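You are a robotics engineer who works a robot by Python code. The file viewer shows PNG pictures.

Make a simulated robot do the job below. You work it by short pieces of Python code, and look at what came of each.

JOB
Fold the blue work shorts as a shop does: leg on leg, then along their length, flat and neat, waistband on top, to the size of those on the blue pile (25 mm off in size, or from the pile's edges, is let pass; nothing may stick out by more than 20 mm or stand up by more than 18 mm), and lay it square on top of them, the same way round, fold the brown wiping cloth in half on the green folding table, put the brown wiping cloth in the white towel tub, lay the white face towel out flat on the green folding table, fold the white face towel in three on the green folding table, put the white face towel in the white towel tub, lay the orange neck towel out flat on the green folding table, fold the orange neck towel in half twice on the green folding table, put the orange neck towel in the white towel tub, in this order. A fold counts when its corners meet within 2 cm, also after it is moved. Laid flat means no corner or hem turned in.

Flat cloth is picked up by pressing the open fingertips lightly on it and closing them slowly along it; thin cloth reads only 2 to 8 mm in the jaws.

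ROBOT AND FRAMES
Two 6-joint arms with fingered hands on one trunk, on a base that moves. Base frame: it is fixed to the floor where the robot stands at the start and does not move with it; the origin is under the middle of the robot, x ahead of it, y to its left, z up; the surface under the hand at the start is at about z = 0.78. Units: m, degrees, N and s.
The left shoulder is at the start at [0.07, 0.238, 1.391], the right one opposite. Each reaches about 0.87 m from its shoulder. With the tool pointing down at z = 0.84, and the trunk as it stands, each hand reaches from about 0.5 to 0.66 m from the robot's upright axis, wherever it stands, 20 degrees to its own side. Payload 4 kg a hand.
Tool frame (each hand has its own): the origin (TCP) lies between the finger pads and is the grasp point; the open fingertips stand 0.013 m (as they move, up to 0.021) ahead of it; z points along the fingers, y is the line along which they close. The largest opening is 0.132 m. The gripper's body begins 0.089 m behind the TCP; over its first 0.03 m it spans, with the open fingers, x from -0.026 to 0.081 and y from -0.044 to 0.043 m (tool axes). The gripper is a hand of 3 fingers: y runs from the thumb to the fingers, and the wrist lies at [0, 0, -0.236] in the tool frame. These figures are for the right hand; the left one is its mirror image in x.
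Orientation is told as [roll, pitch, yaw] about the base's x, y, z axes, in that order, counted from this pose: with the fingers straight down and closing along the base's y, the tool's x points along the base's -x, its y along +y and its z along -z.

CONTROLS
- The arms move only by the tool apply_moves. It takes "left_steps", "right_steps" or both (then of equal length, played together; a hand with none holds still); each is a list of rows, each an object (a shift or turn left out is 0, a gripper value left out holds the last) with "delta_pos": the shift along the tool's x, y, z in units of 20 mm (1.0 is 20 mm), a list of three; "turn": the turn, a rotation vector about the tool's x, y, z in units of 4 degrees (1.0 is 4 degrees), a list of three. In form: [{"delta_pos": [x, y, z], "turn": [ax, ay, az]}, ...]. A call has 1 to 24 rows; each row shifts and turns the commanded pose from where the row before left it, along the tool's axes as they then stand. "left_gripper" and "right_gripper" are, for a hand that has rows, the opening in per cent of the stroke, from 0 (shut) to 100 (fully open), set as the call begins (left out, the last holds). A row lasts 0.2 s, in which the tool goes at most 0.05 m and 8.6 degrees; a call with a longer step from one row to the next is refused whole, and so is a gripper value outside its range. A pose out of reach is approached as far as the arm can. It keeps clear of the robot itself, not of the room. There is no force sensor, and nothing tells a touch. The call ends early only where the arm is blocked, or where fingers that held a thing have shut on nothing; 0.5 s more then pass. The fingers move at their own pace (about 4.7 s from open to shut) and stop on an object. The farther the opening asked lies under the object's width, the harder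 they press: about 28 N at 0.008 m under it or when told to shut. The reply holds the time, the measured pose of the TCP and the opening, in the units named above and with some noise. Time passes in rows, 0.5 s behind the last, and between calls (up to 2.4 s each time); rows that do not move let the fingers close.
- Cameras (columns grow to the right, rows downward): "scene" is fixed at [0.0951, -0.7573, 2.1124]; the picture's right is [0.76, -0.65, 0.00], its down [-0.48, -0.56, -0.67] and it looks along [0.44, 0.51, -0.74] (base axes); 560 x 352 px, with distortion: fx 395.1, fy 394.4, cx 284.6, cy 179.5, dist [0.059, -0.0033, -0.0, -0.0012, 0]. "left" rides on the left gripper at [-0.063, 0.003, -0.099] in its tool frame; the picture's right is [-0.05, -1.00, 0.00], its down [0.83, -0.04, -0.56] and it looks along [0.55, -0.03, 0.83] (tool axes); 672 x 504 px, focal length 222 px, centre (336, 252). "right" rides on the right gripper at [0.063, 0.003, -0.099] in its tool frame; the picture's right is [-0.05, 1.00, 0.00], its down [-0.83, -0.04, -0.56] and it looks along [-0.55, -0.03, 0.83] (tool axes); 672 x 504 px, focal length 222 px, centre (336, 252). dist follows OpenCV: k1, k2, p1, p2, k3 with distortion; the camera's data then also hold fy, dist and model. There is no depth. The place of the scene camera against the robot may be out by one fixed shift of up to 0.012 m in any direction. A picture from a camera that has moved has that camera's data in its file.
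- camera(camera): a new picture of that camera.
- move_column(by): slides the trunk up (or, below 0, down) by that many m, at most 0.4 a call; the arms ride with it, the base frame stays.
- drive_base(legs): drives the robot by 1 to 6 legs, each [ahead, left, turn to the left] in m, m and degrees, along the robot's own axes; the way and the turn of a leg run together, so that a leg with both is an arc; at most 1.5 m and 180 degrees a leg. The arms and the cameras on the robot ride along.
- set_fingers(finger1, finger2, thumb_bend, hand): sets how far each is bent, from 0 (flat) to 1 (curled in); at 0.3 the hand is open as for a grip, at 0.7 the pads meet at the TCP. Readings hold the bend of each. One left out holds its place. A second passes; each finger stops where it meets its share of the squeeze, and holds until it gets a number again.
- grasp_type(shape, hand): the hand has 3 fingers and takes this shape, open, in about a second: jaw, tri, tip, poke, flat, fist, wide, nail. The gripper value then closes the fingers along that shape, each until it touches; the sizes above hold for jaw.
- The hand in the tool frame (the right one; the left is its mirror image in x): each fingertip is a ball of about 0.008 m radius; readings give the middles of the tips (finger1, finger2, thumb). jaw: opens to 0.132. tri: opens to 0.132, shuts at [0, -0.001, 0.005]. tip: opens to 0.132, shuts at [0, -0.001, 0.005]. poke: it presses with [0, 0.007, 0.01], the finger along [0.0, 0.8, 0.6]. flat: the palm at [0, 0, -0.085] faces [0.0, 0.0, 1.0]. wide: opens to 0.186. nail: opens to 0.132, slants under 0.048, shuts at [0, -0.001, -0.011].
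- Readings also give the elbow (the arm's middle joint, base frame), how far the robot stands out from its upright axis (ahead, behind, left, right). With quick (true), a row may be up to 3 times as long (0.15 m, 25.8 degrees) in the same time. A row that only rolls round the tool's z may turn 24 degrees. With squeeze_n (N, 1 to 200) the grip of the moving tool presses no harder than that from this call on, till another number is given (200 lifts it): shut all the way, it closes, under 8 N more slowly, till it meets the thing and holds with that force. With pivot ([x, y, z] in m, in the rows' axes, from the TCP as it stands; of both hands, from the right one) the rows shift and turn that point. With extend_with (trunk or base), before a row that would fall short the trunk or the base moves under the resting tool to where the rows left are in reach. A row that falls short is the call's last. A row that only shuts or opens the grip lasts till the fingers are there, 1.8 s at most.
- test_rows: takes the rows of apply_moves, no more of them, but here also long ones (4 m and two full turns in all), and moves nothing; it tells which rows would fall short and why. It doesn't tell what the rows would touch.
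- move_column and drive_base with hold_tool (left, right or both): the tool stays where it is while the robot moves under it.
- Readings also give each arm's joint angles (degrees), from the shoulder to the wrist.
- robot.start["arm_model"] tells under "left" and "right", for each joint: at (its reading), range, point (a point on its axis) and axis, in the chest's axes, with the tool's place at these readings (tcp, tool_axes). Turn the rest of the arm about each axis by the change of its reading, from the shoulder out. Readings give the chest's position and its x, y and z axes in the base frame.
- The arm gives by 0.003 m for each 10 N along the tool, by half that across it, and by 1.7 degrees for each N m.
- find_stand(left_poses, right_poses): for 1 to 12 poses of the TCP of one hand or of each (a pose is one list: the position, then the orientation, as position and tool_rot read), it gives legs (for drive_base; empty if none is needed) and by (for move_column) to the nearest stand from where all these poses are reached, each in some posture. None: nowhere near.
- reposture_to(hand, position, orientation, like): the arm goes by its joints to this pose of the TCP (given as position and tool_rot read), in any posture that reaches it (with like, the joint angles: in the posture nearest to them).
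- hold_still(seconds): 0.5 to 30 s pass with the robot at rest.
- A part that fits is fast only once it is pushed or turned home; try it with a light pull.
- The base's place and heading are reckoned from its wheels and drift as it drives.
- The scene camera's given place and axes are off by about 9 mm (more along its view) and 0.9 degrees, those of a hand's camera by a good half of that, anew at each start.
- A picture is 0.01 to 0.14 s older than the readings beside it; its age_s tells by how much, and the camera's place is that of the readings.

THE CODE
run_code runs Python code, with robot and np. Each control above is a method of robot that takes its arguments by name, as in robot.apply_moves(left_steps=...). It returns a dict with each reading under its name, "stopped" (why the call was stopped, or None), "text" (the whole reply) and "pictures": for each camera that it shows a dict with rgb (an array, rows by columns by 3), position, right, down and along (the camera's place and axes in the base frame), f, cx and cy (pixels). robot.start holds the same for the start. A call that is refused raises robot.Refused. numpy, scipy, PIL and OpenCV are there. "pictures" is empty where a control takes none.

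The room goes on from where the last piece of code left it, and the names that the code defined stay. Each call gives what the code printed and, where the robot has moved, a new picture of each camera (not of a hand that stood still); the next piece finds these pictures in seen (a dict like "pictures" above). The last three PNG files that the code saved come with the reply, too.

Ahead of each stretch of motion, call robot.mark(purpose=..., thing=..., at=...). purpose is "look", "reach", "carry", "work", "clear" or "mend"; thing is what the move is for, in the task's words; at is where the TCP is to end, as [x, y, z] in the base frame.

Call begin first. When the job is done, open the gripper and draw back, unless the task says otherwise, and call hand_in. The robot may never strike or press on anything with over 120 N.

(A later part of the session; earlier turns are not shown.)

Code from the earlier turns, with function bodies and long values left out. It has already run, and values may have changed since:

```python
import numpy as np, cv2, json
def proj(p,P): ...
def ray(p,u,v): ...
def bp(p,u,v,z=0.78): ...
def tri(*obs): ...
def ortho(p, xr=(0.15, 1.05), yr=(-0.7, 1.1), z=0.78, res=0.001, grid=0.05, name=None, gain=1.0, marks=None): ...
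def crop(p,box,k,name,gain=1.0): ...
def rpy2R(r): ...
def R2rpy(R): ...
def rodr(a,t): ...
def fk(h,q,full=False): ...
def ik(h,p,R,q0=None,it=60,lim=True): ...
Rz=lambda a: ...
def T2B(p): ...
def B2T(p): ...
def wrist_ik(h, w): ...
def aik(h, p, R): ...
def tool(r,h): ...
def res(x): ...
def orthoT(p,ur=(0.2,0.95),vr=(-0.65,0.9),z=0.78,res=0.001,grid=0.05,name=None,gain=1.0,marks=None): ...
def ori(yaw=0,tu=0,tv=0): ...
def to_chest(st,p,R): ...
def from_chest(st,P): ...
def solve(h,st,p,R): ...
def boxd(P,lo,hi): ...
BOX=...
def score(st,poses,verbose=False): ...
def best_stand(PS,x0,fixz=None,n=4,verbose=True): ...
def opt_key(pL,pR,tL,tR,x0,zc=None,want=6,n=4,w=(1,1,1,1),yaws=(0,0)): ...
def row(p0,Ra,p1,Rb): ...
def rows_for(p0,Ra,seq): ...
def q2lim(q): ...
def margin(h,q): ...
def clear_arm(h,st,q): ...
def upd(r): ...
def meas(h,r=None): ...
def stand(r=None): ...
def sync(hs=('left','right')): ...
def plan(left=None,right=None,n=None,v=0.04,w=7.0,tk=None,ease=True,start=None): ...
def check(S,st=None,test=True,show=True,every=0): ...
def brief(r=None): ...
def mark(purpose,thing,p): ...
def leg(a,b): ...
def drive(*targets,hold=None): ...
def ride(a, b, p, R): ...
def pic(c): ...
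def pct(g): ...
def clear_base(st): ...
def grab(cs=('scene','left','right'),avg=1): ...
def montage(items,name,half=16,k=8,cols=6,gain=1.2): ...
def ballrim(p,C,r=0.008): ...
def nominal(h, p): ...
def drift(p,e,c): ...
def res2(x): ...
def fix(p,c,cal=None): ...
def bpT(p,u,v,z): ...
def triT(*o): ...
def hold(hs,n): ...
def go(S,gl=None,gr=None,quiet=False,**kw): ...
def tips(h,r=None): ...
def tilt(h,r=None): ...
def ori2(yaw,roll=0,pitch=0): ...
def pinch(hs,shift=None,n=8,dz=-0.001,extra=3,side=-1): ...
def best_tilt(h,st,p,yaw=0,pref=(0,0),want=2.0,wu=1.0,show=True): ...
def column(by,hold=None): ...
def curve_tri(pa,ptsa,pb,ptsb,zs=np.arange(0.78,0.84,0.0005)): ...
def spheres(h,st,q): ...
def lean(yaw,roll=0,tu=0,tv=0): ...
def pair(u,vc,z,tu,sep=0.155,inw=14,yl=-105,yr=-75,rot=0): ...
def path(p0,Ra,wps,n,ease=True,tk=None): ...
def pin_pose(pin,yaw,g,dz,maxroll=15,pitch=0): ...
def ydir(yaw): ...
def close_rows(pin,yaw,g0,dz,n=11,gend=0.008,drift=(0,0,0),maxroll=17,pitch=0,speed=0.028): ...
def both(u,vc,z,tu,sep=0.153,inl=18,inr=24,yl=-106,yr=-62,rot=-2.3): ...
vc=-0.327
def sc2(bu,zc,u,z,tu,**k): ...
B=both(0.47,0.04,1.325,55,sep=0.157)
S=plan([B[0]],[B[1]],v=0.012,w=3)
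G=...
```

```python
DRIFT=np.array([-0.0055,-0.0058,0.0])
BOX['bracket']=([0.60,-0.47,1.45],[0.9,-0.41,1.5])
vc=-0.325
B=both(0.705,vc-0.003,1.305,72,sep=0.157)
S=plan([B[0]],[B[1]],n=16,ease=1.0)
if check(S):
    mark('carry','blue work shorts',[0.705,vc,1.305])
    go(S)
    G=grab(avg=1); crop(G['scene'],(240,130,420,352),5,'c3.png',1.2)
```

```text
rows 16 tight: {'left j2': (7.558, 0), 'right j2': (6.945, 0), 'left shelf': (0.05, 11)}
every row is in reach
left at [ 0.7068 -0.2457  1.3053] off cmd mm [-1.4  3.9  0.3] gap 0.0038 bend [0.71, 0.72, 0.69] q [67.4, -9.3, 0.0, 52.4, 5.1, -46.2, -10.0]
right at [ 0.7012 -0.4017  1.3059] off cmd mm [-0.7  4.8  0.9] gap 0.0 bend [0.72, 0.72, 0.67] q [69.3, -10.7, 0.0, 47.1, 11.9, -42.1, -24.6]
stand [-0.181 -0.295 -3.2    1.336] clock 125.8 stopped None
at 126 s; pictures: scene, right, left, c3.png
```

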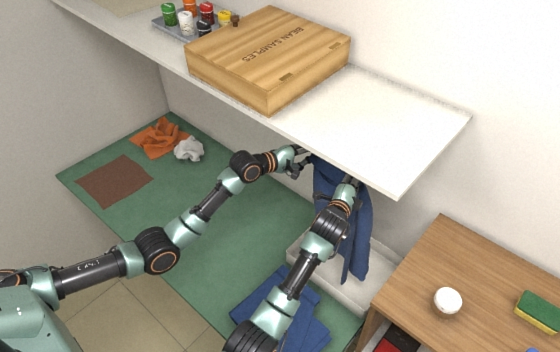

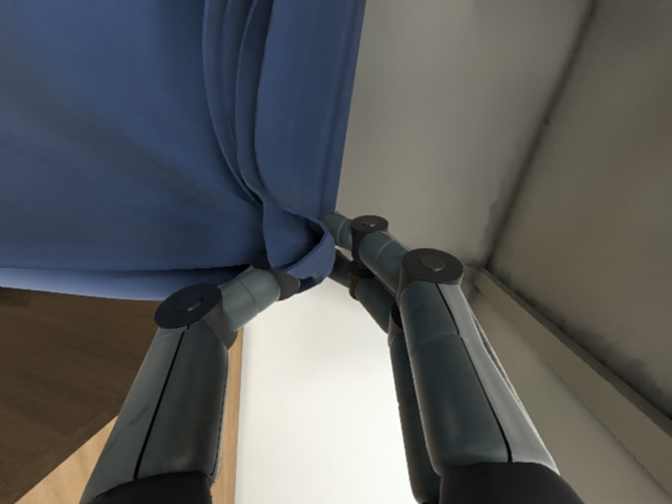

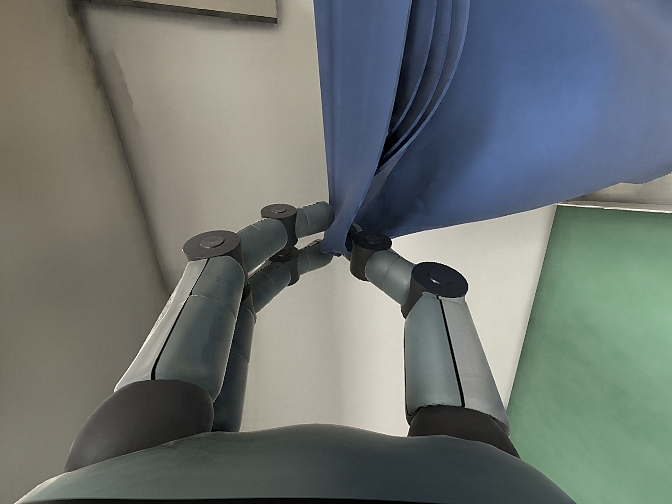

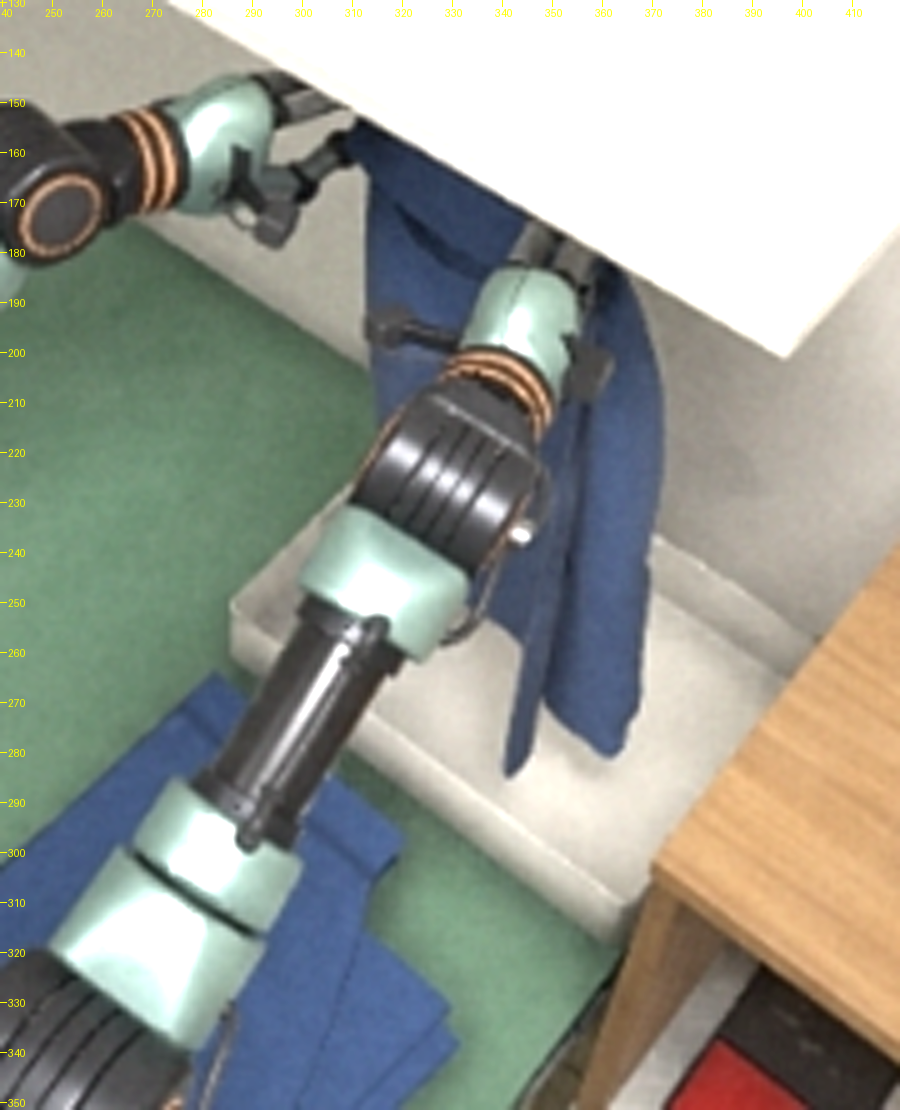

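```python
sync()
W=[both(u,vc,z,tu,sep=0.157,inl=20,inr=25) for u,z,tu in((0.68,1.262,62),(0.60,1.215,45),(0.53,1.16,28),(0.49,1.125,15))]
S=plan([w[0] for w in W],[w[1] for w in W],n=24,ease=0.4)
if check(S):
    mark('carry','blue work shorts',[0.49,vc,1.125])
    go(S)
    G=grab(avg=2); crop(G['scene'],(220,170,400,352),6,'c3.png',1.2)
```

```text
rows 24 tight: {'right j2': (9.506, 17), 'left j2': (9.077, 17), 'left j5': (5.933, 23), 'right j5': (8.182, 23)}
every row is in reach
left at [ 0.495  -0.2468  1.1235] off cmd mm [ 1.9 -0.3 -1.5] gap 0.0038 bend [0.72, 0.72, 0.7] q [53.1, -9.7, 0.0, 74.5, 12.5, -109.0, -2.1]
right at [ 0.4864 -0.4035  1.1244] off cmd mm [-0.5 -0.1 -0.6] gap 0.0 bend [0.72, 0.72, 0.67] q [52.9, -8.7, 0.0, 73.7, 18.6, -107.4, -14.2]
stand [-0.182 -0.295 -3.2    1.336] clock 134.1 stopped None
at 134 s; pictures: scene, right, left, c3.png
```

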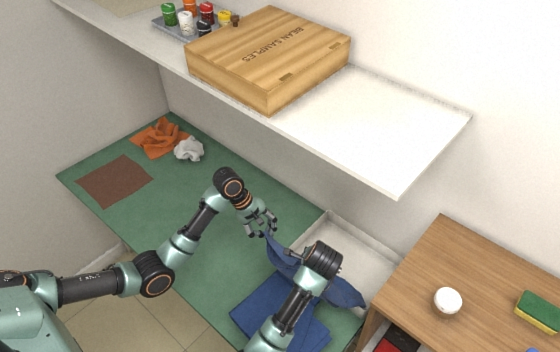

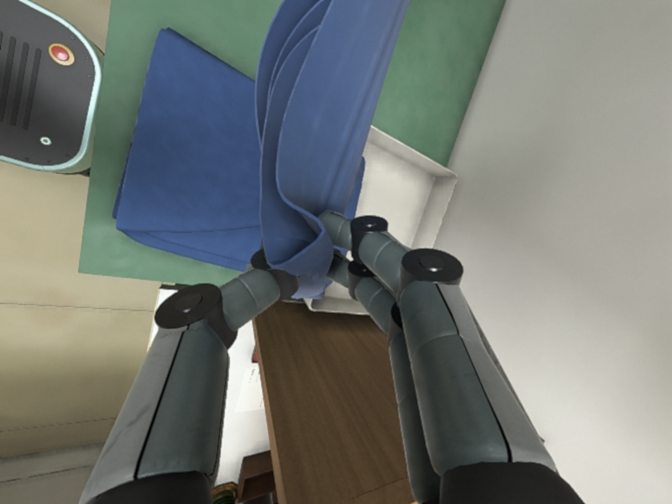

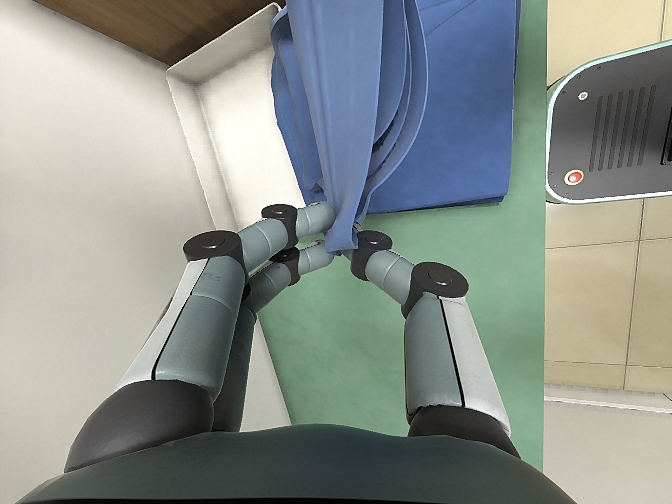

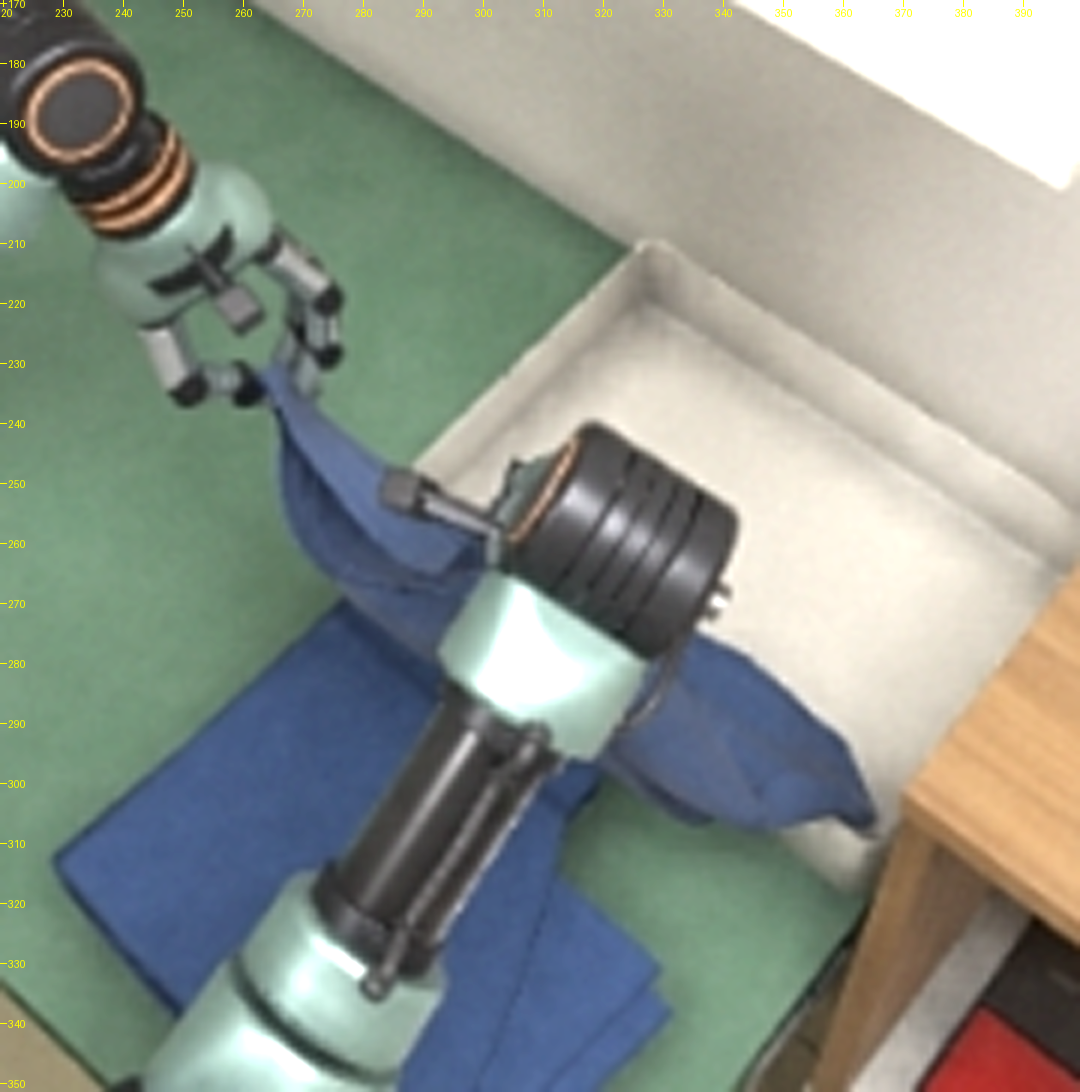

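```python
B=both(0.46,vc+0.004,1.08,10,sep=0.157,inl=20,inr=25)
S=plan([B[0]],[B[1]],n=7,ease=0.4)
if check(S):
    mark('carry','blue work shorts',[0.32,vc,1.08])
    go(S,quiet=True)
    drive(stand()+[-0.14,0.006,0,0])
    G=grab(avg=3); crop(G['scene'],(200,200,380,352),7,'c3.png',1.2)
    orthoT(G['left'],(0.22,0.70),(-0.62,-0.15),z=0.815,res=0.0006,name='o1.png',gain=1.2)
    orthoT(G['right'],(0.22,0.70),(-0.62,-0.15),z=0.815,res=0.0006,name='o2.png',gain=1.2)
```

```text
rows 7 tight: {'left j2': (8.224, 6), 'left j5': (3.689, 6), 'right j2': (8.446, 6), 'right j5': (6.066, 6)}
every row is in reach
legs [[-0.14, -0.002, 0.0]] took 2.0
left at [ 0.3263 -0.2361  1.0788] off cmd mm [0. 0. 0.] gap 0.0038 bend [0.72, 0.72, 0.7] q [47.1, -9.8, 0.0, 77.6, 12.6, -111.2, -2.5]
right at [ 0.3188 -0.3918  1.0784] off cmd mm [0. 0. 0.] gap 0.0 bend [0.72, 0.72, 0.67] q [47.1, -9.2, 0.0, 76.1, 18.6, -109.2, -14.4]
stand [-0.321 -0.288 -2.9    1.336] clock 138.6 stopped None
at 139 s; pictures: scene, right, left, c3.png, o1.png, o2.png
```

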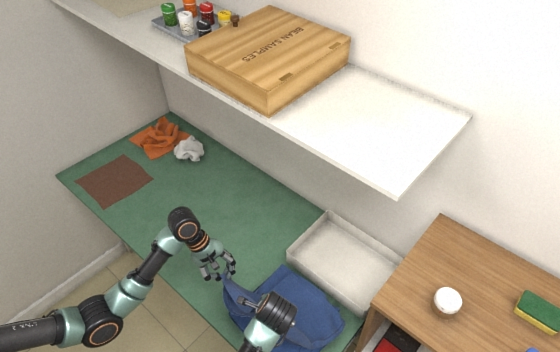

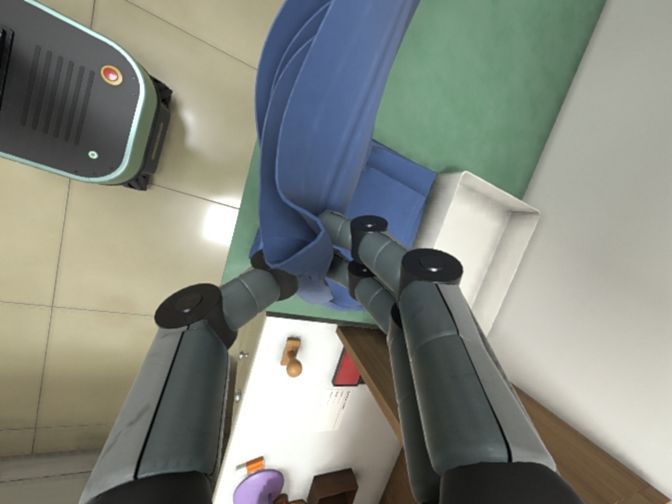

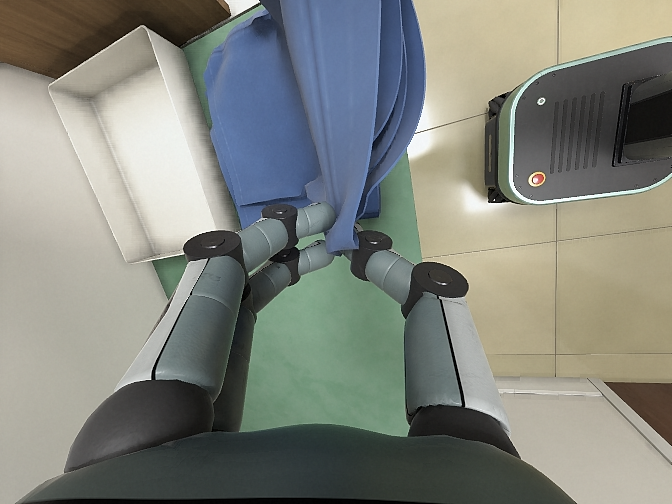

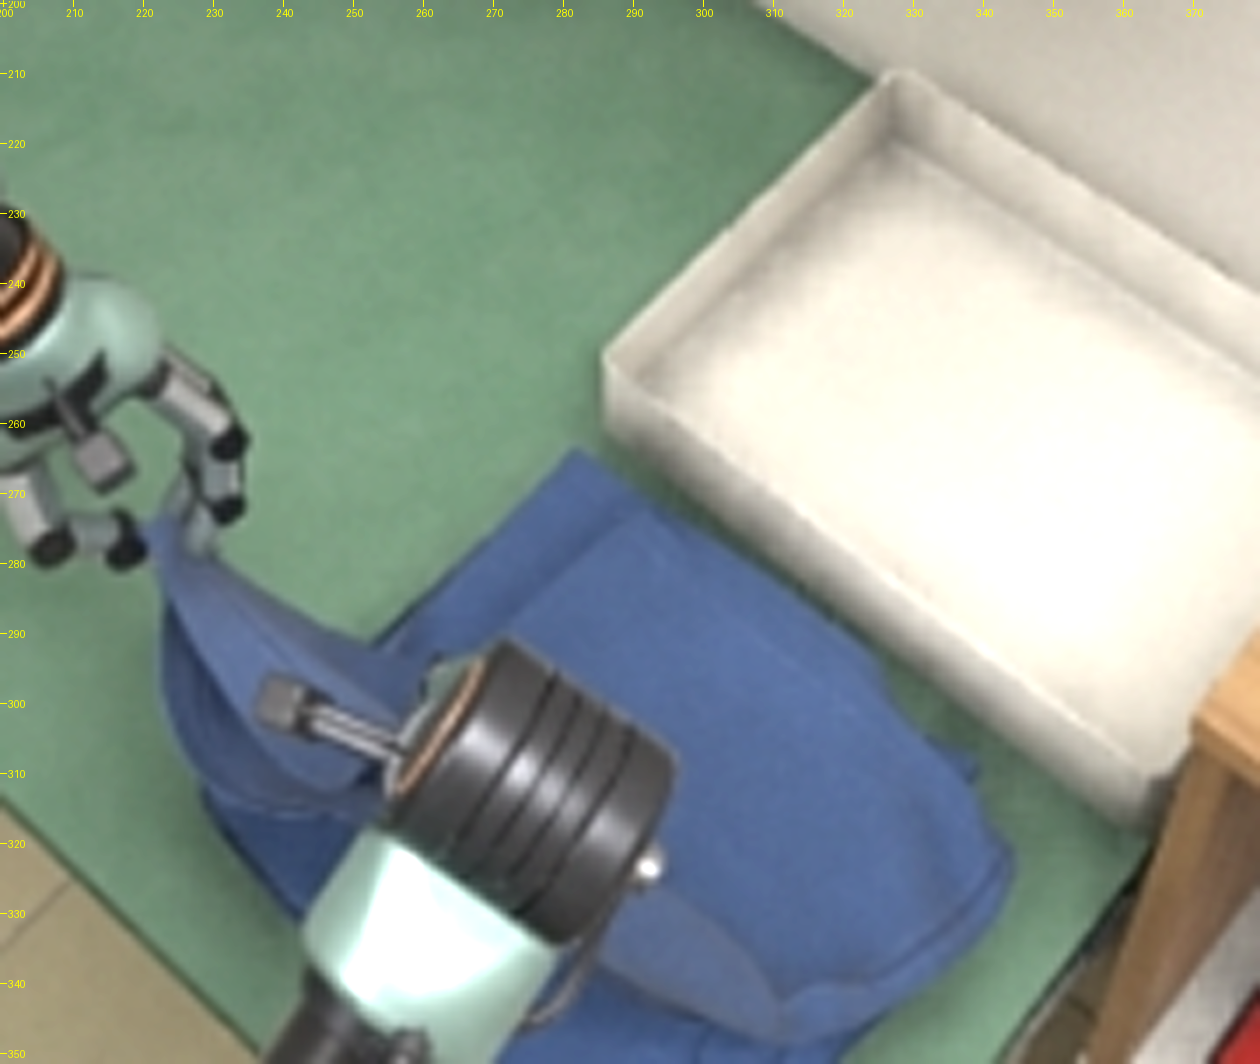

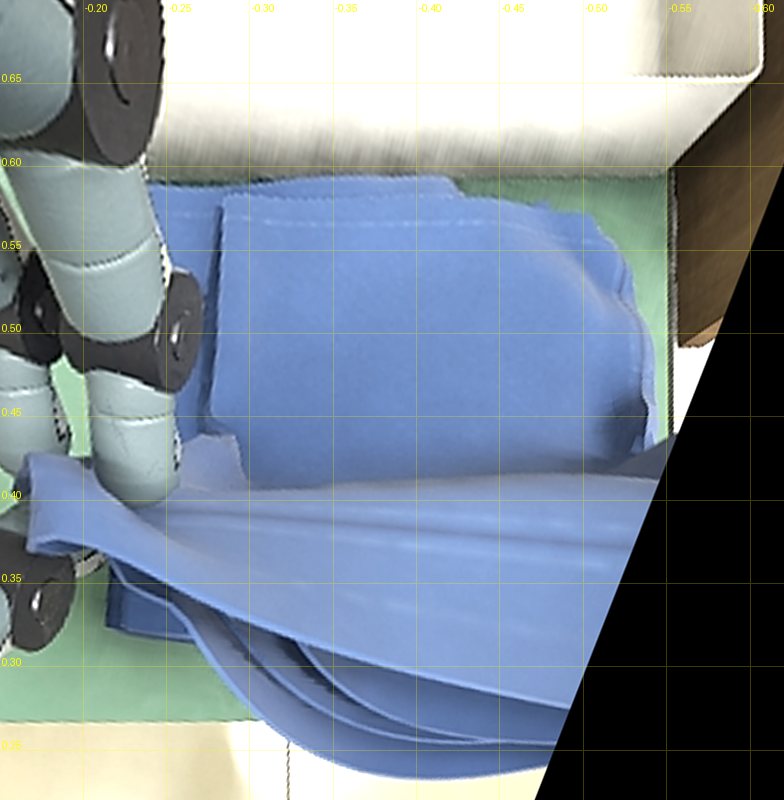

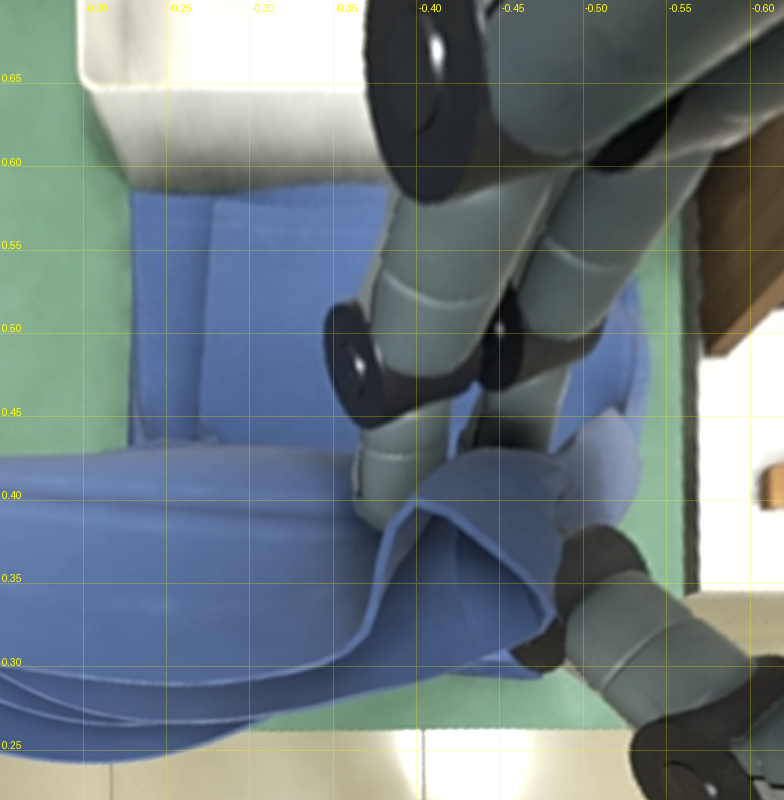

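```python
G=grab(avg=6); crop(G['left'],(180,0,340,230),5,'c1.png',1.3); crop(G['scene'],(290,280,360,352),14,'c2.png',1.4); crop(G['right'],(280,250,380,330),10,'c3.png',1.4)
```

```text
at 139 s; pictures: c1.png, c2.png, c3.png
```

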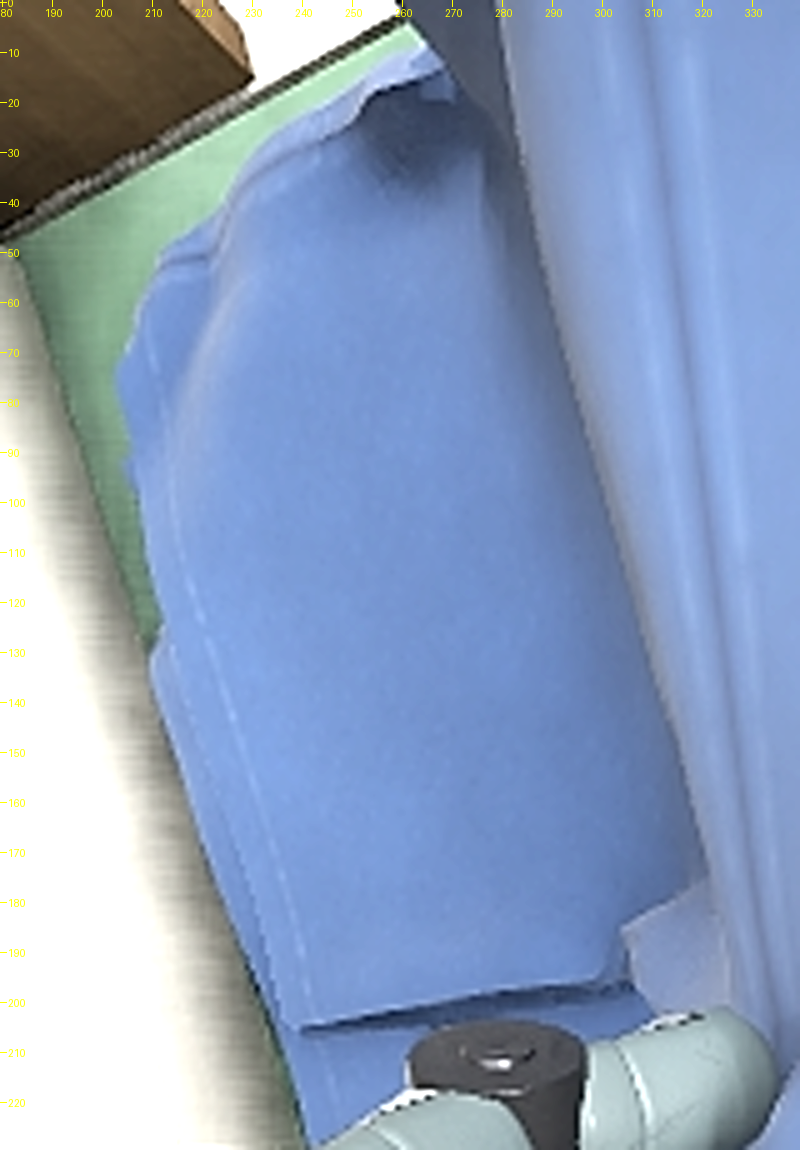

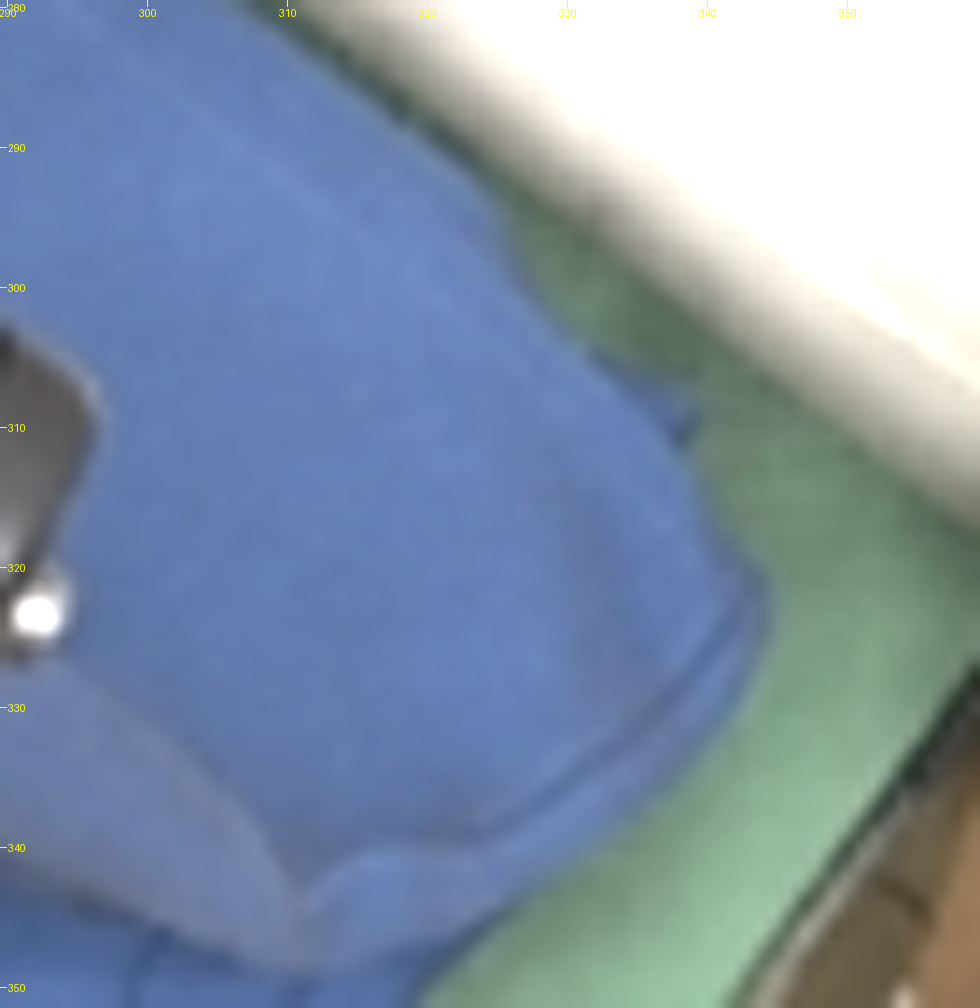

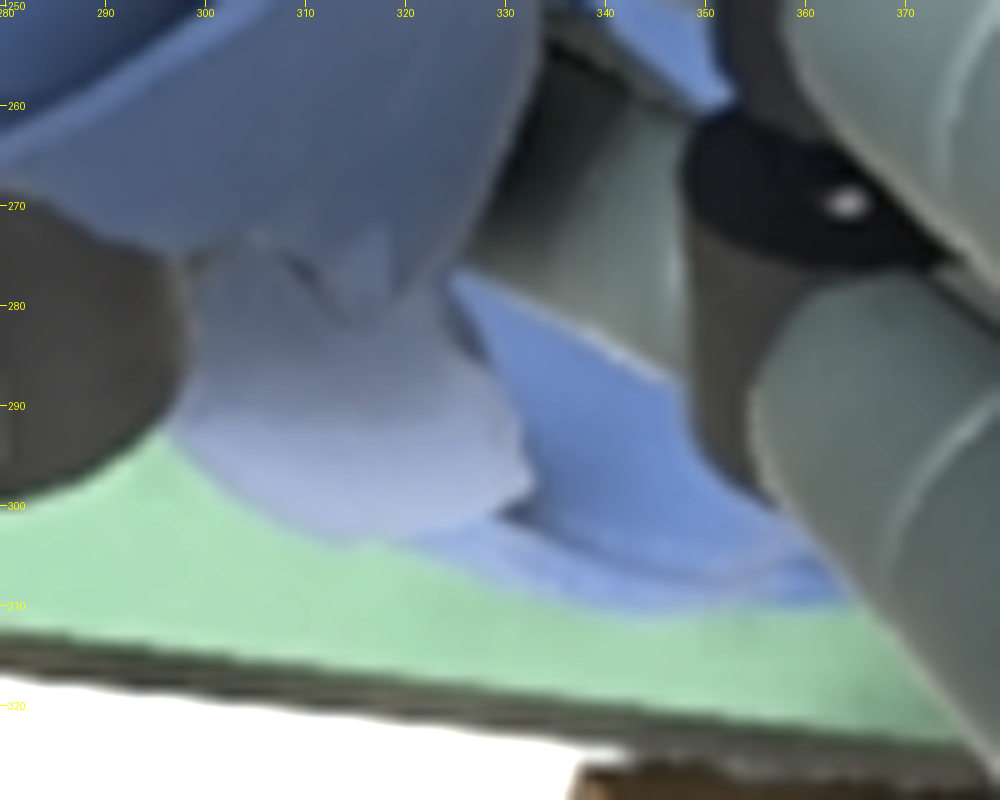

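```python
import inspect
G=grab(avg=3)
crop(G['scene'],(250,110,450,300),5,'a.png',1.3)
crop(G['left'],(0,0,672,504),1.5,'b.png',1.3)
crop(G['right'],(0,0,672,504),1.5,'c.png',1.3)
brief()
```

```text
left at [ 0.3263 -0.2361  1.0788] off cmd mm [0. 0. 0.] gap 0.0038 bend [0.72, 0.72, 0.7] q [47.1, -9.8, 0.0, 77.6, 12.6, -111.2, -2.5]
right at [ 0.3188 -0.3918  1.0784] off cmd mm [0. 0. 0.] gap 0.0 bend [0.72, 0.72, 0.67] q [47.1, -9.2, 0.0, 76.1, 18.6, -109.2, -14.4]
stand [-0.321 -0.288 -2.9    1.336] clock 138.6 stopped None
at 139 s; pictures: a.png, b.png, c.png
```

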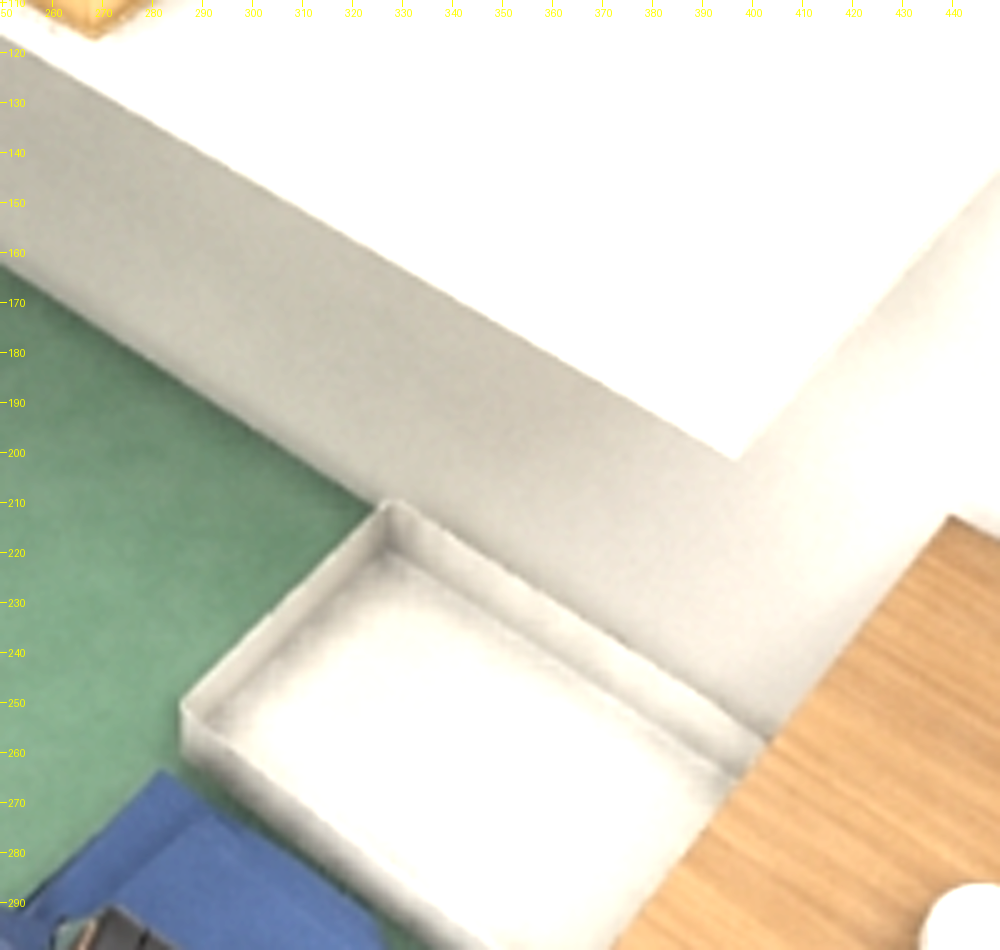

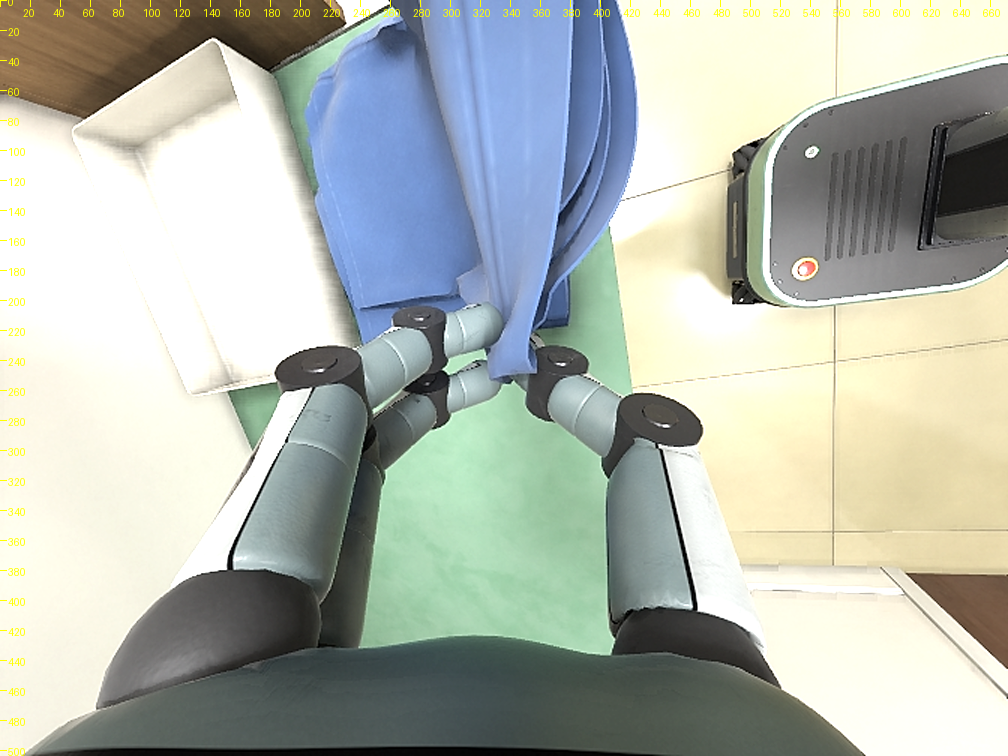

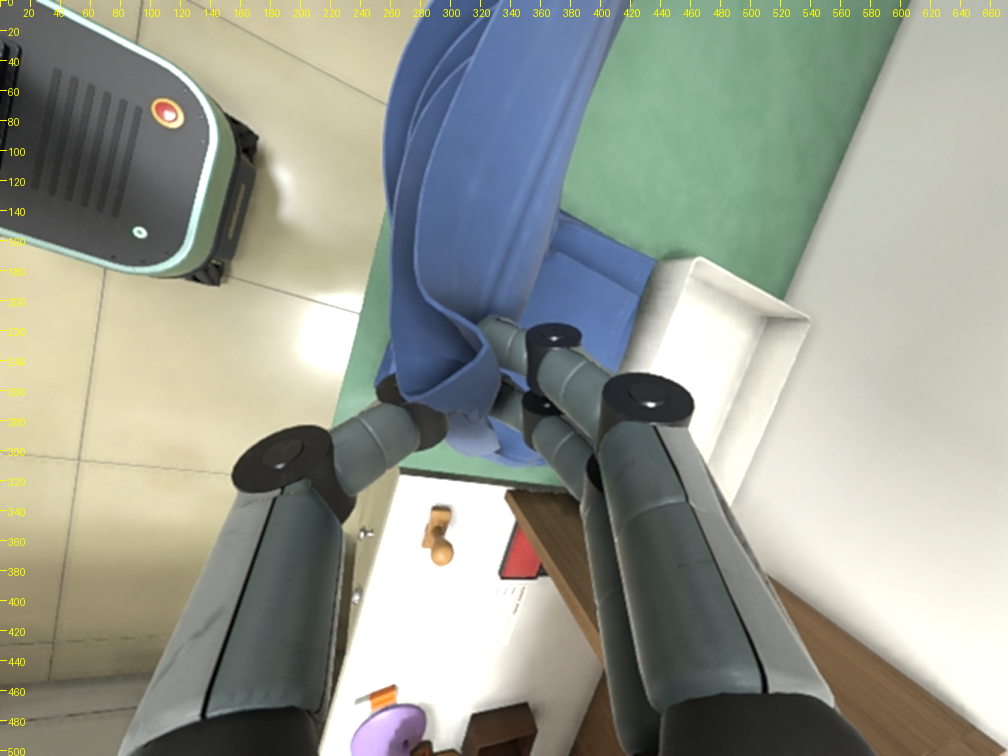

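```python
crop(G['scene'],(0,0,560,352),2,'a.png',1.0)
crop(G['scene'],(200,240,380,352),6,'b.png',1.5)
orthoT(G['left'],(0.2,0.7),(-0.62,-0.15),0.82,0.0006,0.05,'c.png',1.2)
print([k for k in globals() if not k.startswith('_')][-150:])
```

```text
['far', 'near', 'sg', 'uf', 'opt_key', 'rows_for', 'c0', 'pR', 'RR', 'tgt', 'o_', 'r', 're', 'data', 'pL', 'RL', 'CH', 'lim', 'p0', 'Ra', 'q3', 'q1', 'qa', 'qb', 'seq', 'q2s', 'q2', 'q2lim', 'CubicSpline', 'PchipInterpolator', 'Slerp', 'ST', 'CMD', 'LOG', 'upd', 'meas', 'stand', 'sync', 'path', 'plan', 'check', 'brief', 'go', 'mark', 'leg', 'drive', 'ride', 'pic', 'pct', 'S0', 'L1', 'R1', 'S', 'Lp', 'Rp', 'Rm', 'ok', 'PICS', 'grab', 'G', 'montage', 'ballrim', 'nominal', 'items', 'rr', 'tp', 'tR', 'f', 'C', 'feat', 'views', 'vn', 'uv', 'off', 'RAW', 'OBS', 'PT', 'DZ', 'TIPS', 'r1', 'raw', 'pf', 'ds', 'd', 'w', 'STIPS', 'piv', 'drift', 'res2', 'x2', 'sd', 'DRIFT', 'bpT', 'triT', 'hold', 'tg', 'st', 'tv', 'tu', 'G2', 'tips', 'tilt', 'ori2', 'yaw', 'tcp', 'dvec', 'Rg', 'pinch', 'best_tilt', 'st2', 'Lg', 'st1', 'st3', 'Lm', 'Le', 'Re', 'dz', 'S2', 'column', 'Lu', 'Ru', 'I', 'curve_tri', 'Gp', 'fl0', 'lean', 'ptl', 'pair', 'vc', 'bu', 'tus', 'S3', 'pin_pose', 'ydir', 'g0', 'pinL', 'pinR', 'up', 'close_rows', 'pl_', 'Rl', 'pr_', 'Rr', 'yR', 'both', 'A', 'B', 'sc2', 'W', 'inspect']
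at 139 s; pictures: a.png, b.png, c.png
```

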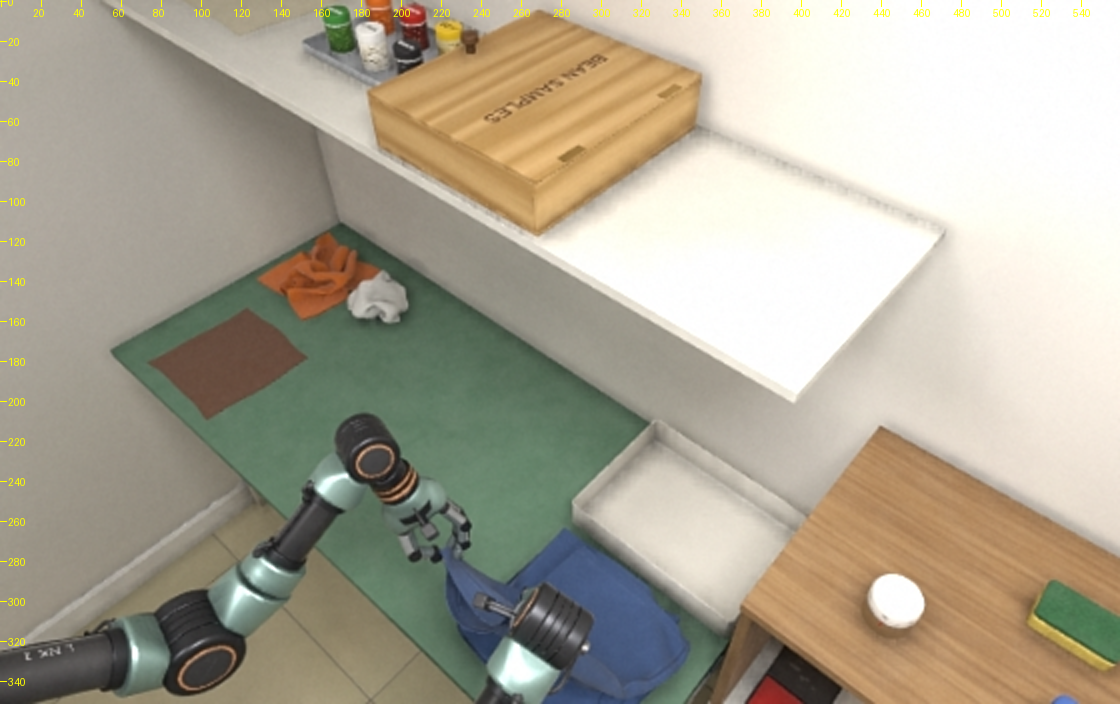

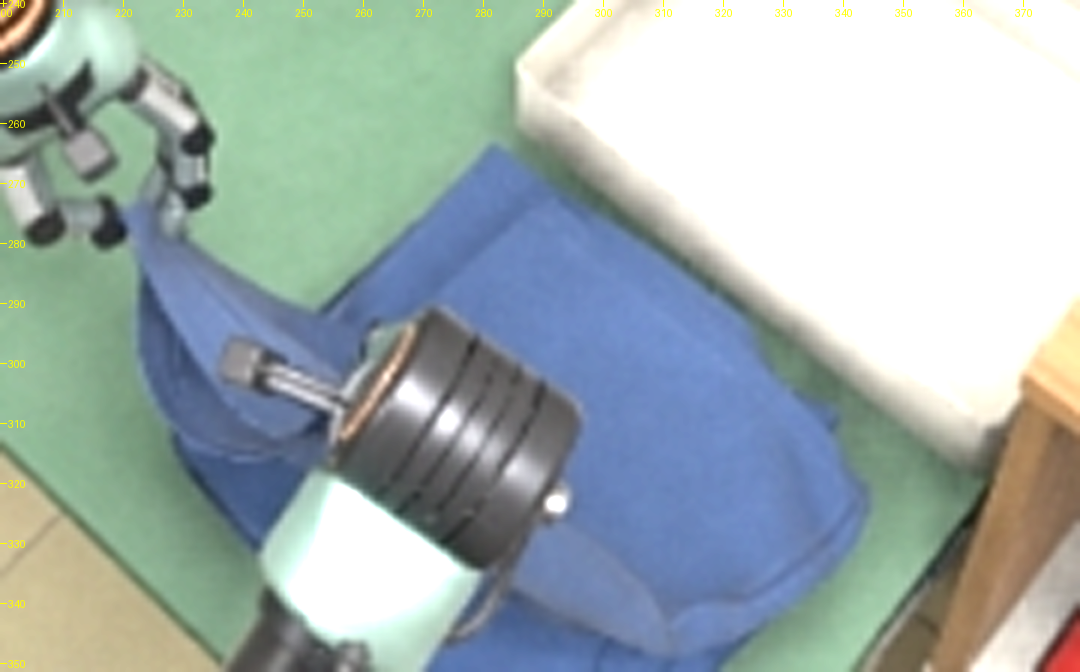

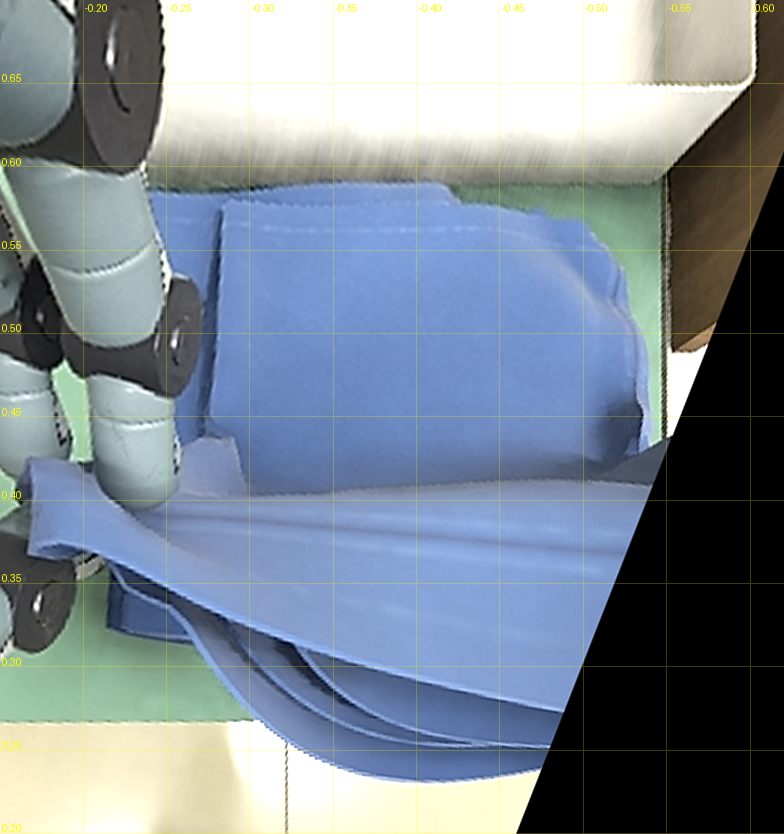

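```python
st=stand(); b=st.copy(); b[0]-=0.068; b[1]+=0.010
mark('carry','blue work shorts',[0.255,-0.305,1.079])
drive(b)
G=grab(avg=3)
crop(G['scene'],(200,240,380,352),6,'a.png',1.5)
orthoT(G['left'],(0.2,0.7),(-0.62,-0.15),0.82,0.0006,0.05,'b.png',1.2)
orthoT(G['right'],(0.2,0.7),(-0.62,-0.15),0.82,0.0006,0.05,'c.png',1.4)
```

```text
legs [[-0.068, 0.007, 0.0]] took 2.3
left at [ 0.2555 -0.2263  1.0796] off cmd mm [0. 0. 0.] gap 0.0038 bend [0.72, 0.72, 0.7] q [47.1, -9.9, 0.0, 77.6, 12.5, -111.2, -2.5]
right at [ 0.2477 -0.3816  1.0792] off cmd mm [0. 0. 0.] gap 0.0 bend [0.72, 0.72, 0.67] q [47.0, -9.3, 0.0, 76.1, 18.5, -109.2, -14.4]
stand [-0.392 -0.278 -3.     1.336] clock 140.9 stopped None
at 141 s; pictures: scene, right, left, a.png, b.png, c.png
```

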